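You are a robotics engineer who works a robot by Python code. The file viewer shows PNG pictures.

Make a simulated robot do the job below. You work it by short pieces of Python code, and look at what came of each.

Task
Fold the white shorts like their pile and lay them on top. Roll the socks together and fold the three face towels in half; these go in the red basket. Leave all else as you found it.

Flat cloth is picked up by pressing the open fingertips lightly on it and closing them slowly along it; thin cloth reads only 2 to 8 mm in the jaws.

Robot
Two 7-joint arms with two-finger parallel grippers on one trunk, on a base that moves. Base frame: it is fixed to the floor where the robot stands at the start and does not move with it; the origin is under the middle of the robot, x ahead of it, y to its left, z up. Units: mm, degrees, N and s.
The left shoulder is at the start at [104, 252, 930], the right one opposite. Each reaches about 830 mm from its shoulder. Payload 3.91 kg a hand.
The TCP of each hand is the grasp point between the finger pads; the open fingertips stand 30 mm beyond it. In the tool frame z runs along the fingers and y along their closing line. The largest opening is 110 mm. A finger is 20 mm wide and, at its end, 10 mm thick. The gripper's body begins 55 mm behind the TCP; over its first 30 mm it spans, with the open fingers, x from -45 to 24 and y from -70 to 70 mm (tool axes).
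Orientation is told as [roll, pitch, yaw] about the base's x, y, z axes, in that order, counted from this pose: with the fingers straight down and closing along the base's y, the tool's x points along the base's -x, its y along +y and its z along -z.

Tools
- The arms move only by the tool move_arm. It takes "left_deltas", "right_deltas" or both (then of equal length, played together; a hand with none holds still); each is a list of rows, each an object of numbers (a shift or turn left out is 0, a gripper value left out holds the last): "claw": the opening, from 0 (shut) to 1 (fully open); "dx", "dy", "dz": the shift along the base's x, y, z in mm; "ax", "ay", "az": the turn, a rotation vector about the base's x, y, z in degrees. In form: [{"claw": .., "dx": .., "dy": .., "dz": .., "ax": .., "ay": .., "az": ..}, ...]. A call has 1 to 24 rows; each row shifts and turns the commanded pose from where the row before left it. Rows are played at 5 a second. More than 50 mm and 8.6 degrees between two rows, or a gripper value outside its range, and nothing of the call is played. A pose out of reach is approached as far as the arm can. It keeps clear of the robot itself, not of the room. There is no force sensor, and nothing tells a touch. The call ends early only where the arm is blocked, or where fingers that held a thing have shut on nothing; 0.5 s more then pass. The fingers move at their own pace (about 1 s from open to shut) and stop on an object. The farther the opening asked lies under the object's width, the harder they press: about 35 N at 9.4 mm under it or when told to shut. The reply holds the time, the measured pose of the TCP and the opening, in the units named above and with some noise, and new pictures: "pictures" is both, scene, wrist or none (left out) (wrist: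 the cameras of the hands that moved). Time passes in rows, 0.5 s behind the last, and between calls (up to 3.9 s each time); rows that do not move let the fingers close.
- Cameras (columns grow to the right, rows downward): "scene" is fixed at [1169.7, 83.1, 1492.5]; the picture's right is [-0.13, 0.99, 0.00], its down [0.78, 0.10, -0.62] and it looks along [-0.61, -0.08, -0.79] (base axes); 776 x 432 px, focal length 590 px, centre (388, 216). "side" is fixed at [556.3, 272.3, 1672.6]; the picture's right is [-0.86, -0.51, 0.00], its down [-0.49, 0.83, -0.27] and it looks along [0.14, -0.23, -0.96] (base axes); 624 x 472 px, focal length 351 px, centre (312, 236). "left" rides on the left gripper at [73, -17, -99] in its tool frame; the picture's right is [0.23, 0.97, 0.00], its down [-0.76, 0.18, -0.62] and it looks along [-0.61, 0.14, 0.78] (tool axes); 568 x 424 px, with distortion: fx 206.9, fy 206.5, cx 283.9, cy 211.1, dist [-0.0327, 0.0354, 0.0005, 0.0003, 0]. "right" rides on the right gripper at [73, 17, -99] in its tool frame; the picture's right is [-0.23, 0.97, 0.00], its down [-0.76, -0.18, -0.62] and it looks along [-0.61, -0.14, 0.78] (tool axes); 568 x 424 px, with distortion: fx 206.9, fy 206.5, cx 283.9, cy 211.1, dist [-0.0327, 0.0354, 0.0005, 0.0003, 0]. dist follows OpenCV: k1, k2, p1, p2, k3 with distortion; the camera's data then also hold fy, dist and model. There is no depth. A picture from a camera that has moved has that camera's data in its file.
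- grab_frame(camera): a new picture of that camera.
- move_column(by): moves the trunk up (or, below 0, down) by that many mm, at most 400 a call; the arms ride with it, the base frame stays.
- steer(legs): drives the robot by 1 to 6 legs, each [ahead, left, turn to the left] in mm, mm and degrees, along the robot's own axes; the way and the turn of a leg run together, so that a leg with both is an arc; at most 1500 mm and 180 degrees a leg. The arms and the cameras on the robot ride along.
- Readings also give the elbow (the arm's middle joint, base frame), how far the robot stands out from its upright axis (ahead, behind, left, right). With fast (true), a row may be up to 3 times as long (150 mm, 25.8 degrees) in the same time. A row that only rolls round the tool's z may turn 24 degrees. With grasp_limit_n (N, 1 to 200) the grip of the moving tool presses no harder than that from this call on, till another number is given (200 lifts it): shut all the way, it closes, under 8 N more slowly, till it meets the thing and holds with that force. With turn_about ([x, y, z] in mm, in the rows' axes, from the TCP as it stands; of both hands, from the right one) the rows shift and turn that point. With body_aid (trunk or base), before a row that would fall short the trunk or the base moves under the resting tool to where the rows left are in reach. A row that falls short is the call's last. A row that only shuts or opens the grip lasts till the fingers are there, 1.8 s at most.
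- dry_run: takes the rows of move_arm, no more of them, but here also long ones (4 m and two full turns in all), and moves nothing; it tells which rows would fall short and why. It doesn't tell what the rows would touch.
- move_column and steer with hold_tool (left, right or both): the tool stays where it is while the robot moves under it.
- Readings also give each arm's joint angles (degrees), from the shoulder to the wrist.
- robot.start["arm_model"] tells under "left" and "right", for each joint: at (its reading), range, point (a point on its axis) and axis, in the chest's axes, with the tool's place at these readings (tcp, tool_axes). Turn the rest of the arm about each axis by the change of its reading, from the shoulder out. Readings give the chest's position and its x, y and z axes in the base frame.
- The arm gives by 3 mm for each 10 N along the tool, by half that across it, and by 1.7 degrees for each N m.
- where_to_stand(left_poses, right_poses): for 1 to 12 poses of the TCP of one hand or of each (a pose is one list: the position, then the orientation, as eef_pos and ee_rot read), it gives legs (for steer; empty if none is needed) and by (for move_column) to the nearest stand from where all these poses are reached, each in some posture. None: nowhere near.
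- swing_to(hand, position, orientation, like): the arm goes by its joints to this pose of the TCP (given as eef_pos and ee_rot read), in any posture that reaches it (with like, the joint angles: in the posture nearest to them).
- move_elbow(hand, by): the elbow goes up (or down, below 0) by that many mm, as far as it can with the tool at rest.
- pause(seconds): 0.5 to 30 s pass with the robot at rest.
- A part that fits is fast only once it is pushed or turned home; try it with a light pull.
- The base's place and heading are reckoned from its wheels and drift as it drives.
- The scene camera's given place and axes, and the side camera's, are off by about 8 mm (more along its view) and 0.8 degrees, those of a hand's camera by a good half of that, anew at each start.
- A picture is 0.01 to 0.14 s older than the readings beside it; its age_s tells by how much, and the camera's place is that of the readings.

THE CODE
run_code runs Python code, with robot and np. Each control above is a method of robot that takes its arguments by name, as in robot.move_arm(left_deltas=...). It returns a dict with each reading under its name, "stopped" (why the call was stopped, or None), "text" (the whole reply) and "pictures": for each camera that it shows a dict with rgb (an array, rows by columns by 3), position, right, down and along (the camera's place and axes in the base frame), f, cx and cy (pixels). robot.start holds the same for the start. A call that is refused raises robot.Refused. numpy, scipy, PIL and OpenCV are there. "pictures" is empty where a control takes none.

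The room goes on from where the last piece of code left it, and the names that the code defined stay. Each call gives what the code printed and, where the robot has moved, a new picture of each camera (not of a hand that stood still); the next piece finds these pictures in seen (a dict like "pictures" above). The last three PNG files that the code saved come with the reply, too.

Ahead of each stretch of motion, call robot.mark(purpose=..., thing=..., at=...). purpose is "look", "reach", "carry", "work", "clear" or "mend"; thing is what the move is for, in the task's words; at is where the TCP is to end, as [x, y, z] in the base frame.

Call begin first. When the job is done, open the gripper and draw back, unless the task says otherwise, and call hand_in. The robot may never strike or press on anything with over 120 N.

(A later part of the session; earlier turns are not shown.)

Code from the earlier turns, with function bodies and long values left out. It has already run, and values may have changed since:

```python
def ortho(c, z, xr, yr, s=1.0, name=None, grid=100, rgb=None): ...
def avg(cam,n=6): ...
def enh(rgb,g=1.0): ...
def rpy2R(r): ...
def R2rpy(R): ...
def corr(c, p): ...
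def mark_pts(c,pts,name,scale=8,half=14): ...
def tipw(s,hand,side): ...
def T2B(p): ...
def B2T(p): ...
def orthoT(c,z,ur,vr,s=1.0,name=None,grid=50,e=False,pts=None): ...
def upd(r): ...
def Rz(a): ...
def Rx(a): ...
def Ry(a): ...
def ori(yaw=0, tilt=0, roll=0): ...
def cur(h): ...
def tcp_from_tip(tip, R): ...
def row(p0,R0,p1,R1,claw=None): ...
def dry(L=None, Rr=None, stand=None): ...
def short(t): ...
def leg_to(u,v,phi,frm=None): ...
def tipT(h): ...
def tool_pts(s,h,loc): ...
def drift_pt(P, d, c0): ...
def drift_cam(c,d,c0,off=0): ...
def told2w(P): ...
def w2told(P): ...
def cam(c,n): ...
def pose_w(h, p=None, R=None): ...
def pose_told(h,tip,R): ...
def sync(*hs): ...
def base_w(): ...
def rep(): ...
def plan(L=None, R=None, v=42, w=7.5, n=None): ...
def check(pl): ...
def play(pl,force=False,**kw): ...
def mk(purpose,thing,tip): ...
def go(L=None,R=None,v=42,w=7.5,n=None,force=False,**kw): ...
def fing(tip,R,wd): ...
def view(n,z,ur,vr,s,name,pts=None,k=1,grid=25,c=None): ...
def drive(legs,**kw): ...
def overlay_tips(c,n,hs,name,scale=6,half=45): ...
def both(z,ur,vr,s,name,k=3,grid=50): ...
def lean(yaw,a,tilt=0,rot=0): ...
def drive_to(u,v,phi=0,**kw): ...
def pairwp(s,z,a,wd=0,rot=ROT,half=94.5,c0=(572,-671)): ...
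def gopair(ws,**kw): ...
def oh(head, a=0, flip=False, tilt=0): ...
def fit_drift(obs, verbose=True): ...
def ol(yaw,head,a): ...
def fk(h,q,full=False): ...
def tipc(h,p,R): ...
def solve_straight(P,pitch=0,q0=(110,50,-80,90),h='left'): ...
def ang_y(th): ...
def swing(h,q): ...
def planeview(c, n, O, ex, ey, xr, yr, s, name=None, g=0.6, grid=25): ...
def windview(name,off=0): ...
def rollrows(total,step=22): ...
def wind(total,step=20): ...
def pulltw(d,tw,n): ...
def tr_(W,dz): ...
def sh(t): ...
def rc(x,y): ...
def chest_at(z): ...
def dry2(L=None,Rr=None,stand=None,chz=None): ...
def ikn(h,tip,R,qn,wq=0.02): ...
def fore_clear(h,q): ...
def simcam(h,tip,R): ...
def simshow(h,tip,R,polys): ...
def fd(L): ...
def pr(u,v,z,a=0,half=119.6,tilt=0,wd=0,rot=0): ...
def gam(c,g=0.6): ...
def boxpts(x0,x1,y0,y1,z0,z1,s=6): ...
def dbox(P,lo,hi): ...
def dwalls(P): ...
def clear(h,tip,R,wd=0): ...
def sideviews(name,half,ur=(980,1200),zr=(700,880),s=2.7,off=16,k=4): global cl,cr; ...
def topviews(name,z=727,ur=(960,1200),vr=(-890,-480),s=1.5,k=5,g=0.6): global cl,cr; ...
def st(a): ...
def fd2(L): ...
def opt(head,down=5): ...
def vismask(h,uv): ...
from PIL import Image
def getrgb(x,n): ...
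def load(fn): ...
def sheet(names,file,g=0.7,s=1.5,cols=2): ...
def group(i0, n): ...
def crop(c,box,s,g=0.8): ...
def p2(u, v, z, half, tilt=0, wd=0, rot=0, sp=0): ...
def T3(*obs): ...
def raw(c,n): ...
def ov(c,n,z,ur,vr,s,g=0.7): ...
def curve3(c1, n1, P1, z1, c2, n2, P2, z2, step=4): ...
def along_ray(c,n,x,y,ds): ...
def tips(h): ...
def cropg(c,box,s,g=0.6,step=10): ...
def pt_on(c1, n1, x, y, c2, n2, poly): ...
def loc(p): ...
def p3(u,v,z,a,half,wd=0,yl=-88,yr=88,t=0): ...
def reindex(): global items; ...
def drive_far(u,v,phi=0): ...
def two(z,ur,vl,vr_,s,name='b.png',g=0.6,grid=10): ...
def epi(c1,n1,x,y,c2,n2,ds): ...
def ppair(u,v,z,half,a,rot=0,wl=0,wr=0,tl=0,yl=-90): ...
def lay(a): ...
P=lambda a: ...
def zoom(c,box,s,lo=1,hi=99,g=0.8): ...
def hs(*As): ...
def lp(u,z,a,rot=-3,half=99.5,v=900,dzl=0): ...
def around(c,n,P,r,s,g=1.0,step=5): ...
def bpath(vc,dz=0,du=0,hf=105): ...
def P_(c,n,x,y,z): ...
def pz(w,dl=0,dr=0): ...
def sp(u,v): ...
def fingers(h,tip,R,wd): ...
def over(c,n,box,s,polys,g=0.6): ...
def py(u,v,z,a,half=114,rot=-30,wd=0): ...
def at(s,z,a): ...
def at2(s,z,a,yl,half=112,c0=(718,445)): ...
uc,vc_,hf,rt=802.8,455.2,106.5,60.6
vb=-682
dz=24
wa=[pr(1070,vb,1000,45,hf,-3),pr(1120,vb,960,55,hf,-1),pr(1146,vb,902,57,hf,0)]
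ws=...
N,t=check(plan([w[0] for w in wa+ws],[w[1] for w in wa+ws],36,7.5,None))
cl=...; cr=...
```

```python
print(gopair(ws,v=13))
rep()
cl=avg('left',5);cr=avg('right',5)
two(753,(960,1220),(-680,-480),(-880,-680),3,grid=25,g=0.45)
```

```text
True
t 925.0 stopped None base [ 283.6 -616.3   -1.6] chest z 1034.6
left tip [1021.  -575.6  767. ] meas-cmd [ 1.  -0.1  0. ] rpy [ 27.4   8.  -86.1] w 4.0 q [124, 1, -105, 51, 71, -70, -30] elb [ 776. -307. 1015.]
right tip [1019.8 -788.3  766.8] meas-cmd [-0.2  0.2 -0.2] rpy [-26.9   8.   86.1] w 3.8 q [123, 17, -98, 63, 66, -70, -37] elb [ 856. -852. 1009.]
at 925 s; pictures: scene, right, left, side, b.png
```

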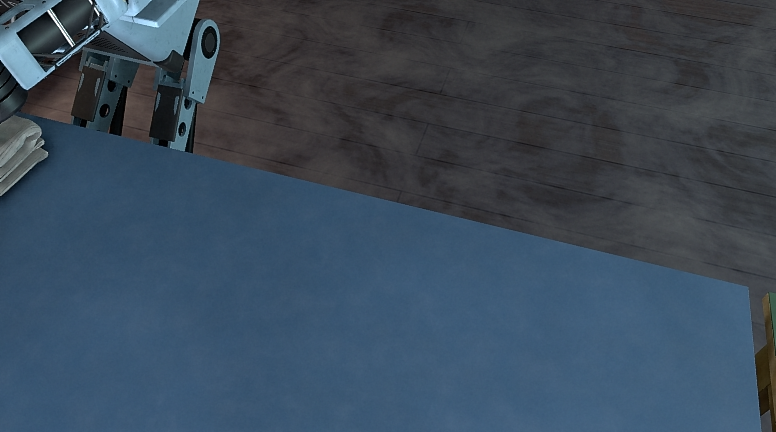

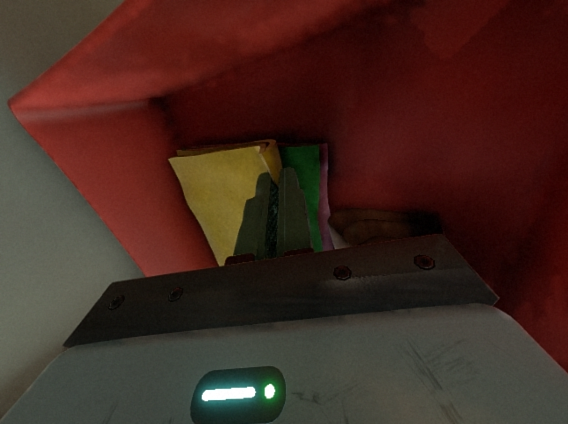

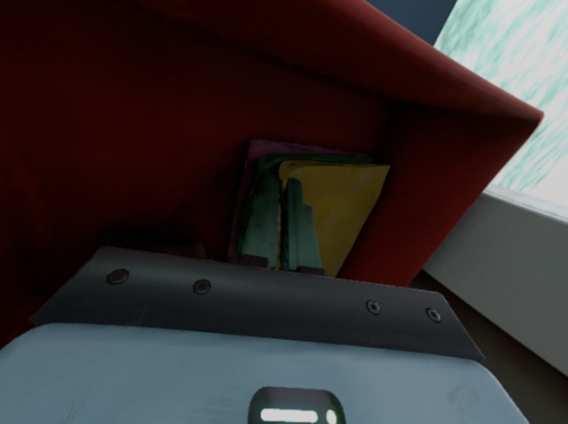

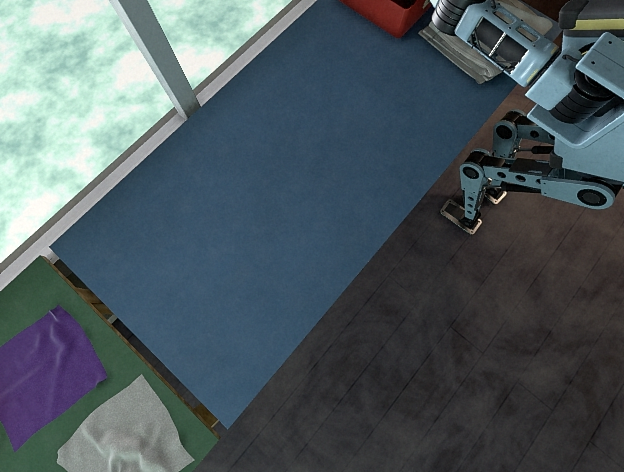

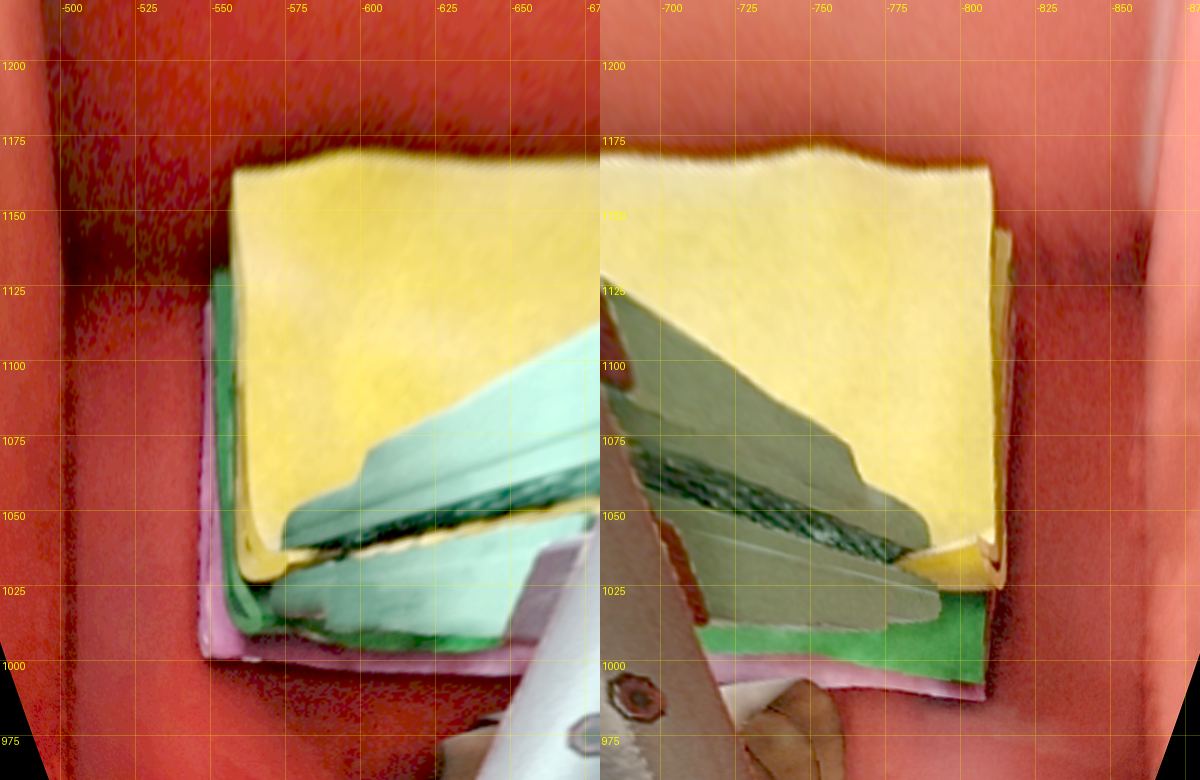

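```python
rel=[pr(1017,vb,769,26,hf,-9,26),pr(990,vb,765,16,hf,-8,30),pr(990,vb,812,14,hf,-6,44),pr(960,vb,905,10,hf+8,0,80)]
for w in rel[:3]: print(w[0][0].round(),clear('left',*w[0]),clear('right',*w[1]))
mk('clear','yellow face towel',rel[-1][0][0])
print(gopair(rel,v=[10,12,26,40],n=[2,3,2,3]))
rep()
topviews('b.png',z=752,ur=(880,1200),vr=(-880,-490),s=1.8,g=0.45,k=10)
hs(zoom(cl,(190,90,410,270),4.3,g=0.55),zoom(cr,(150,90,390,270),4,g=0.55)).save('a.png')
```

```text
[1017. -576.  769.] {'body': 26, 'cam': 49, 'fing': 66, 'cyl': 64, 'wrist': 93, 'roll': 25, 'low': 758, 'umax': 1040} {'body': 26, 'cam': 49, 'fing': 66, 'cyl': 64, 'wrist': 93, 'roll': 29, 'low': 758, 'umax': 1040}
[ 990. -576.  765.] {'body': 16, 'cam': 56, 'fing': 62, 'cyl': 68, 'wrist': 105, 'roll': 25, 'low': 758, 'umax': 1016} {'body': 16, 'cam': 56, 'fing': 62, 'cyl': 68, 'wrist': 105, 'roll': 29, 'low': 758, 'umax': 1016}
[ 990. -576.  812.] {'body': 53, 'cam': 101, 'fing': 66, 'cyl': 112, 'wrist': 155, 'roll': 42, 'low': 804, 'umax': 1023} {'body': 53, 'cam': 101, 'fing': 66, 'cyl': 112, 'wrist': 155, 'roll': 45, 'low': 804, 'umax': 1023}
True
t 928.3 stopped None base [ 283.5 -616.3   -1.6] chest z 1033.9
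left tip [ 960.7 -568.4  904.9] meas-cmd [ 0.7 -0.9 -0.1] rpy [ 10.1  -0.2 -89.9] w 80.2 q [136, 8, -93, 56, 92, -88, -41] elb [ 763. -267. 1086.]
right tip [ 959.9 -796.7  904.8] meas-cmd [-0.1 -0.2 -0.2] rpy [-9.9  0.1 90.1] w 79.8 q [133, 22, -87, 63, 88, -92, -50] elb [ 851. -879. 1072.]
at 928 s; pictures: scene, right, left, side, b.png, w.png, a.png
```

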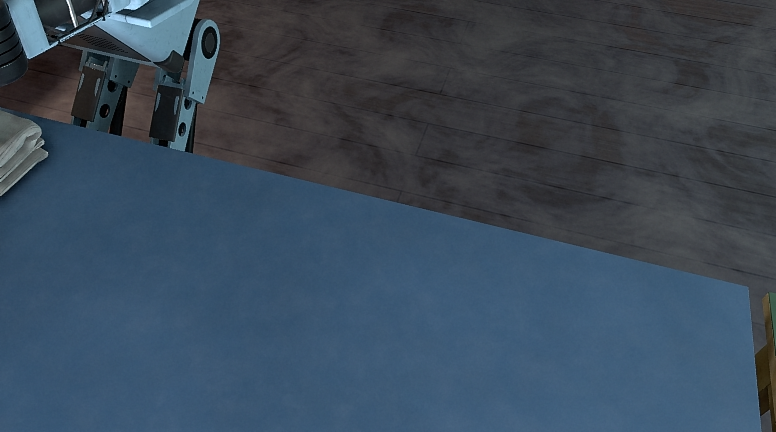

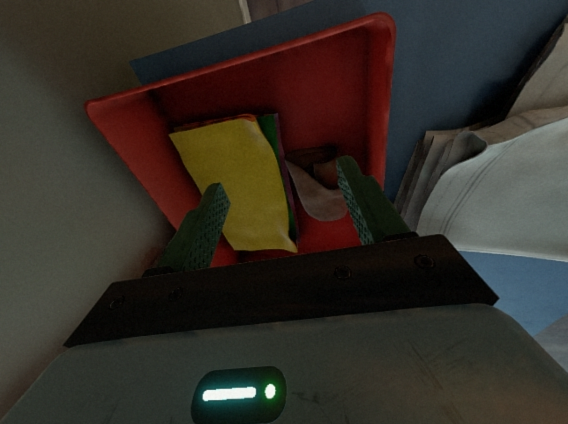

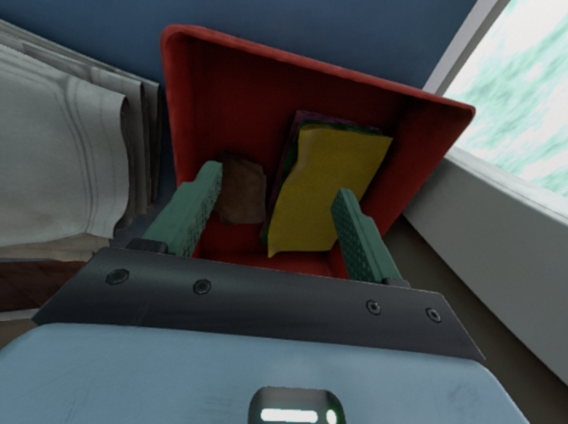

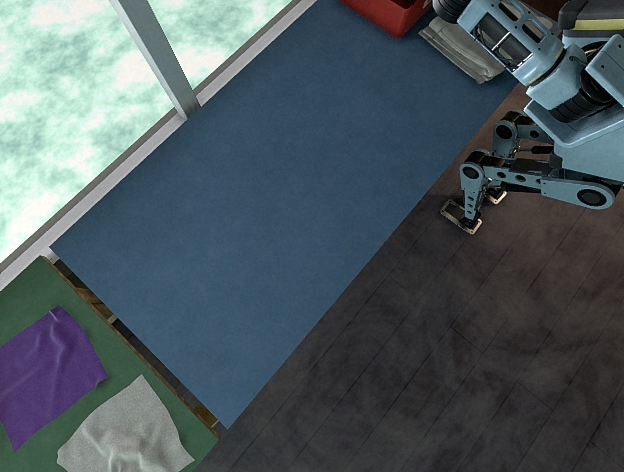

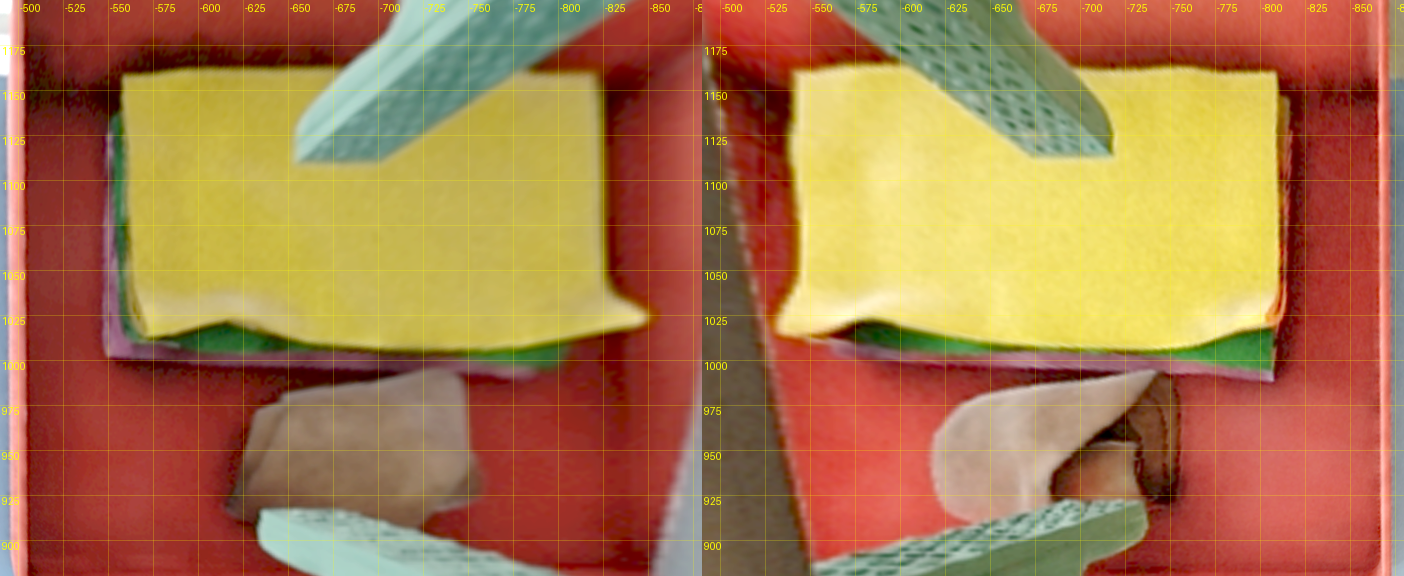

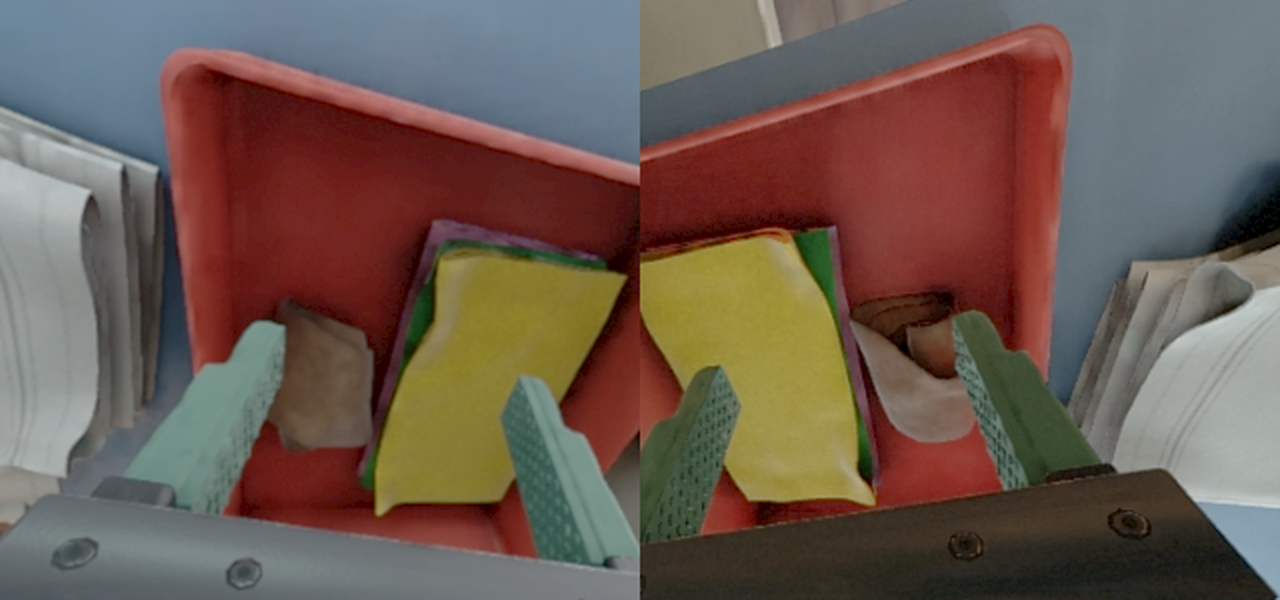

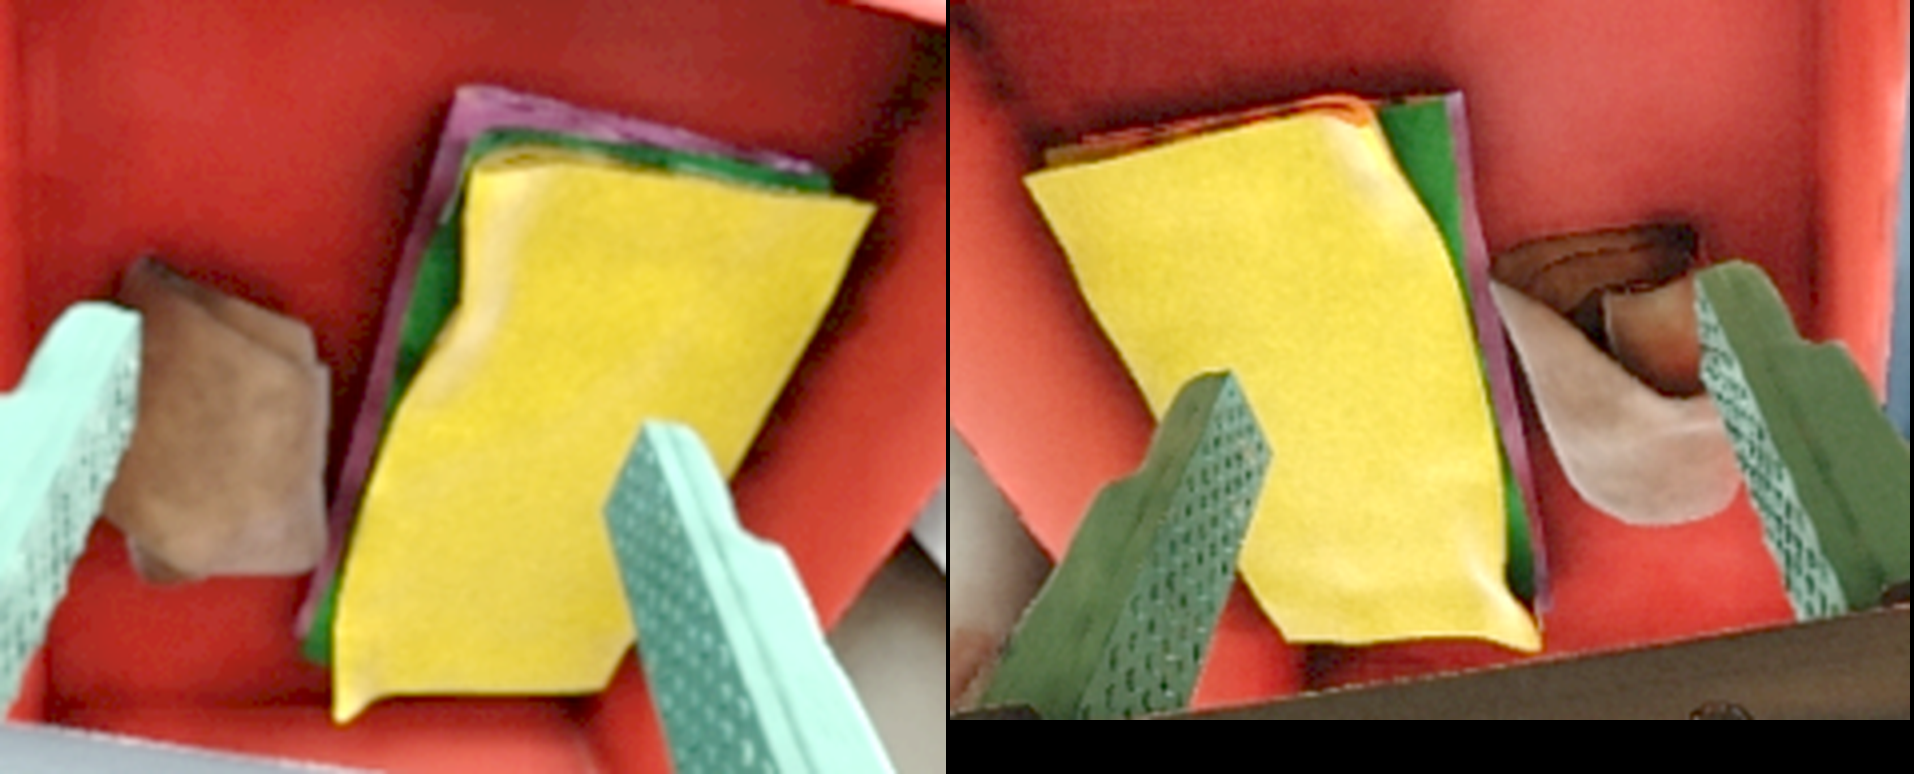

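```python
w=pr(790,-660,1010,8,150,0,100)
mk('clear','the red basket and the pile',w[0][0])
print(gopair([w]))
rep()
cl=avg('left',8);cr=avg('right',8)
Image.fromarray(np.hstack([gam(cl,0.6)['rgb'],gam(cr,0.55)['rgb']])).resize((1704,636),Image.LANCZOS).save('w.png')
two(785,(500,1200),(-920,-460),(-920,-460),1.4,grid=50,g=0.55)
view('side',722,(480,1150),(680,1120),1.4,'a.png',k=6,grid=50);
```

```text
True
t 929.8 stopped None base [ 283.5 -616.3   -1.6] chest z 1034.7
left tip [ 790.4 -510.8 1010.1] meas-cmd [ 0.4 -0.8  0.1] rpy [  8.    0.  -89.8] w 100.2 q [149, 30, -86, 99, 106, -100, -17] elb [ 693. -155. 1149.]
right tip [ 790.  -810.4 1009.8] meas-cmd [ 0.  -0.4 -0.2] rpy [-8.4  0.1 90.1] w 99.8 q [145, 39, -81, 101, 103, -104, -27] elb [ 807. -979. 1125.]
at 930 s; pictures: scene, right, left, side, w.png, b.png, a.png
```

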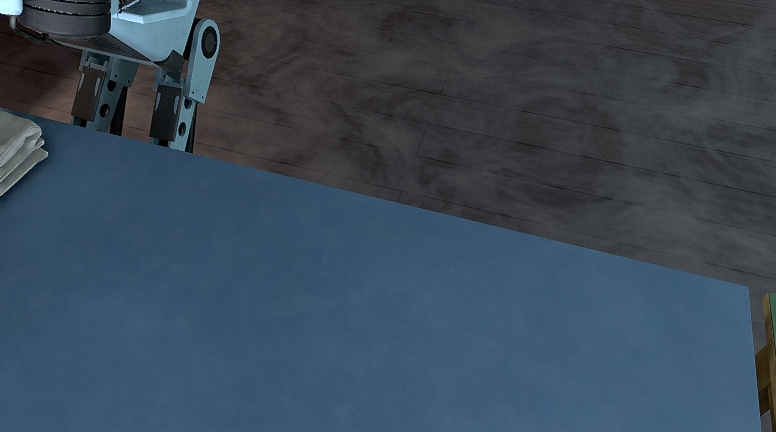

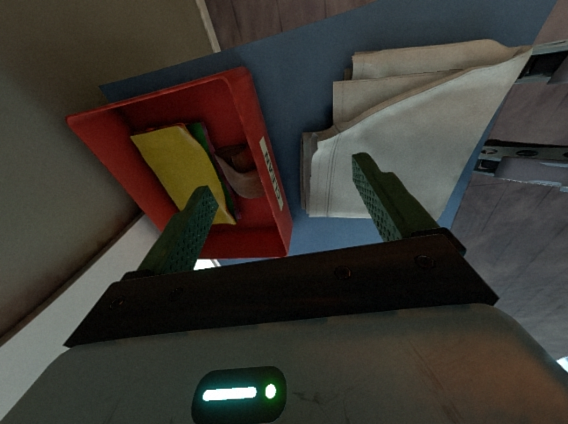

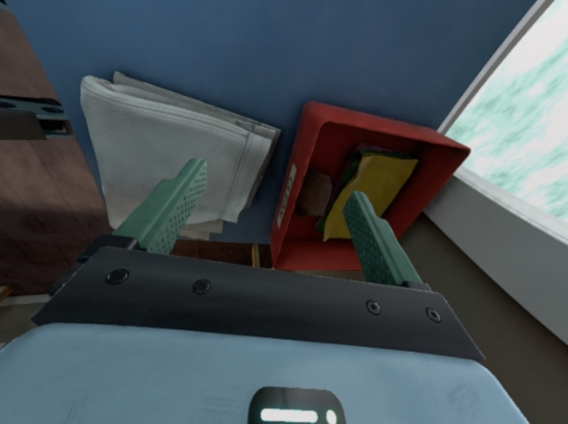

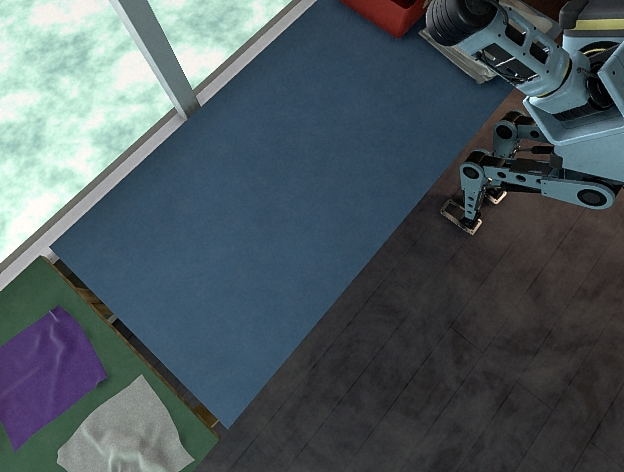

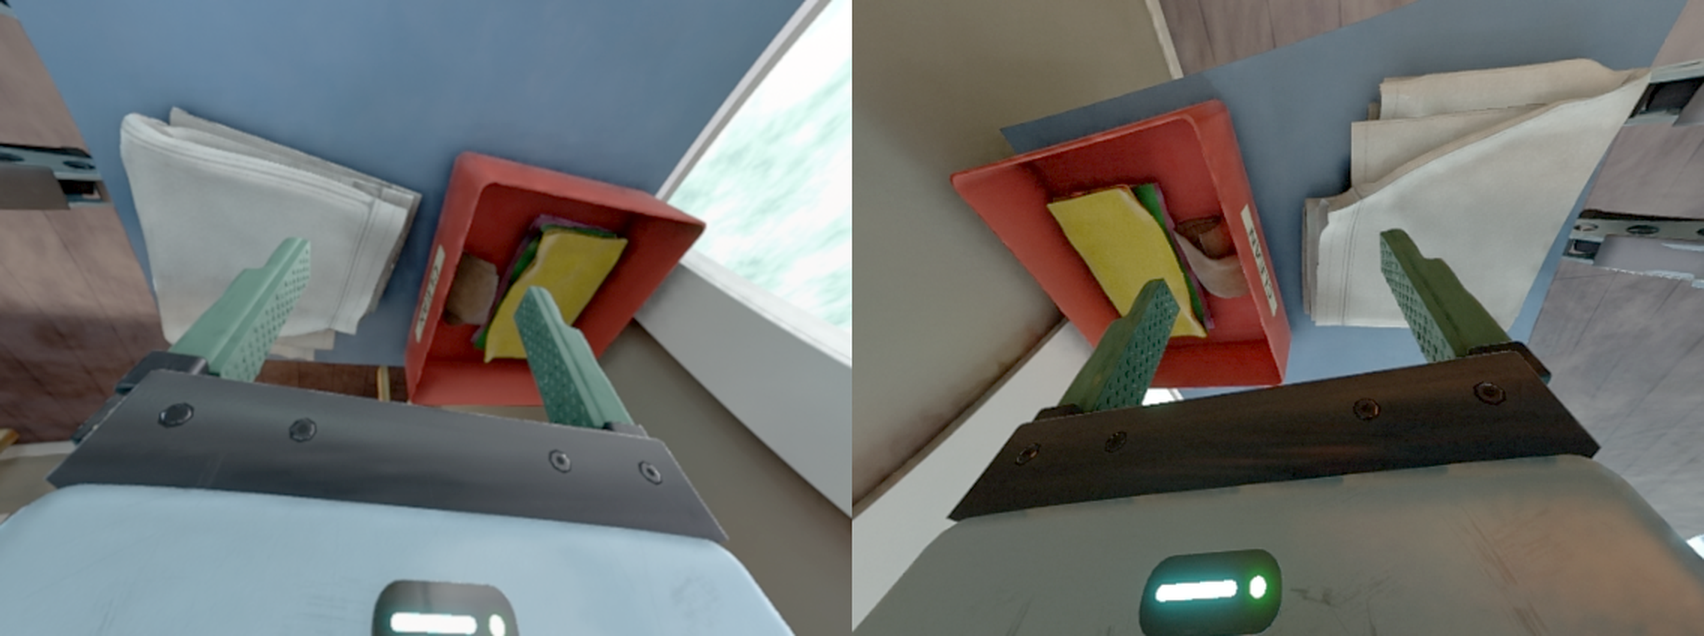

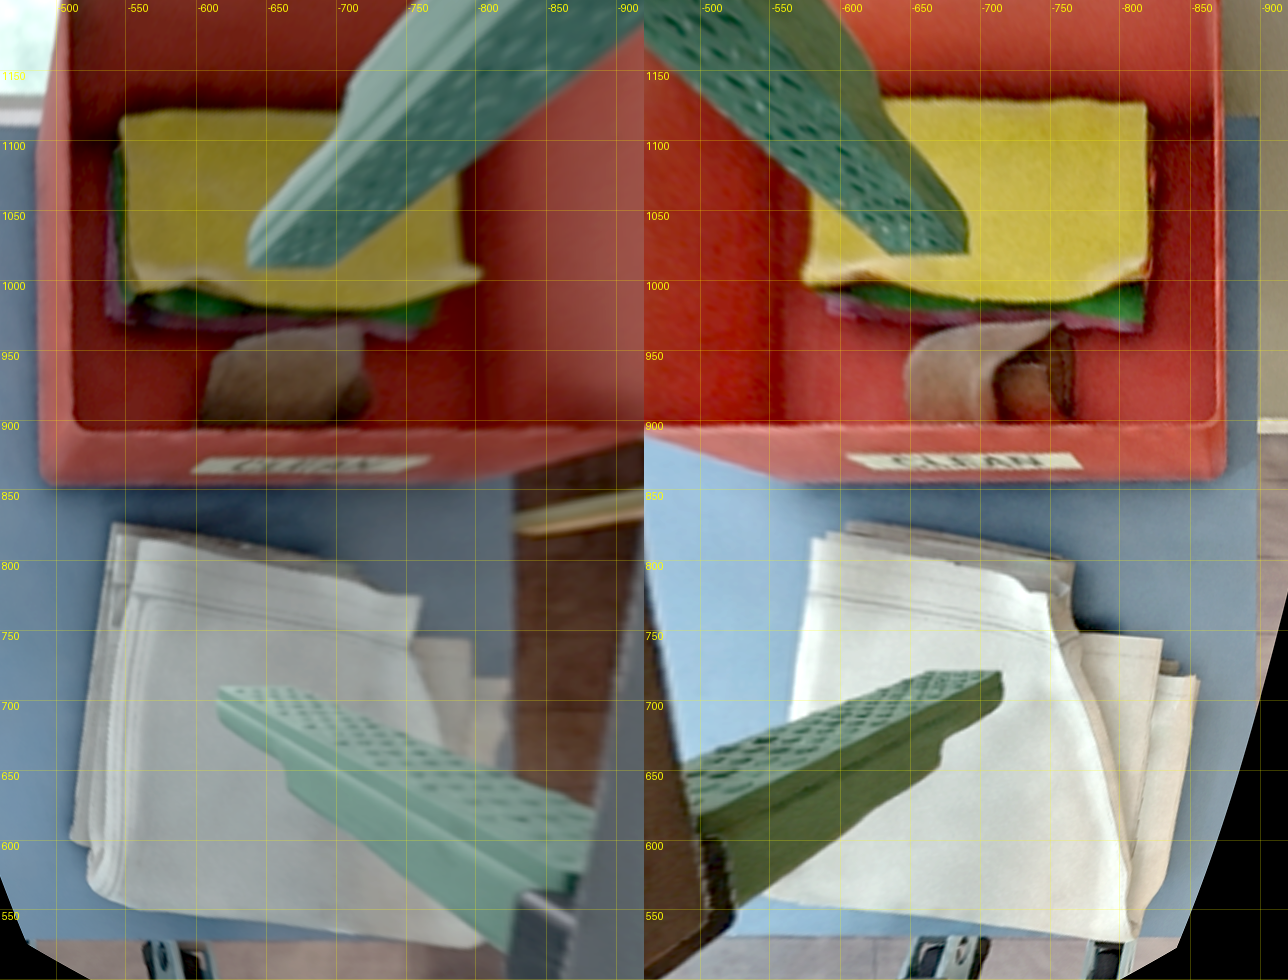

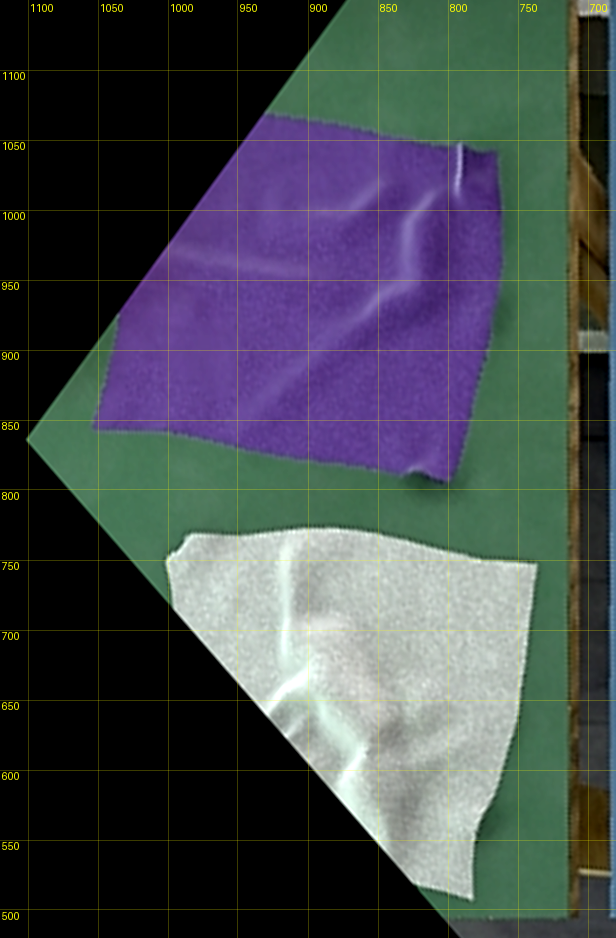

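Request:
hand_in()

```text
Handed in.
```

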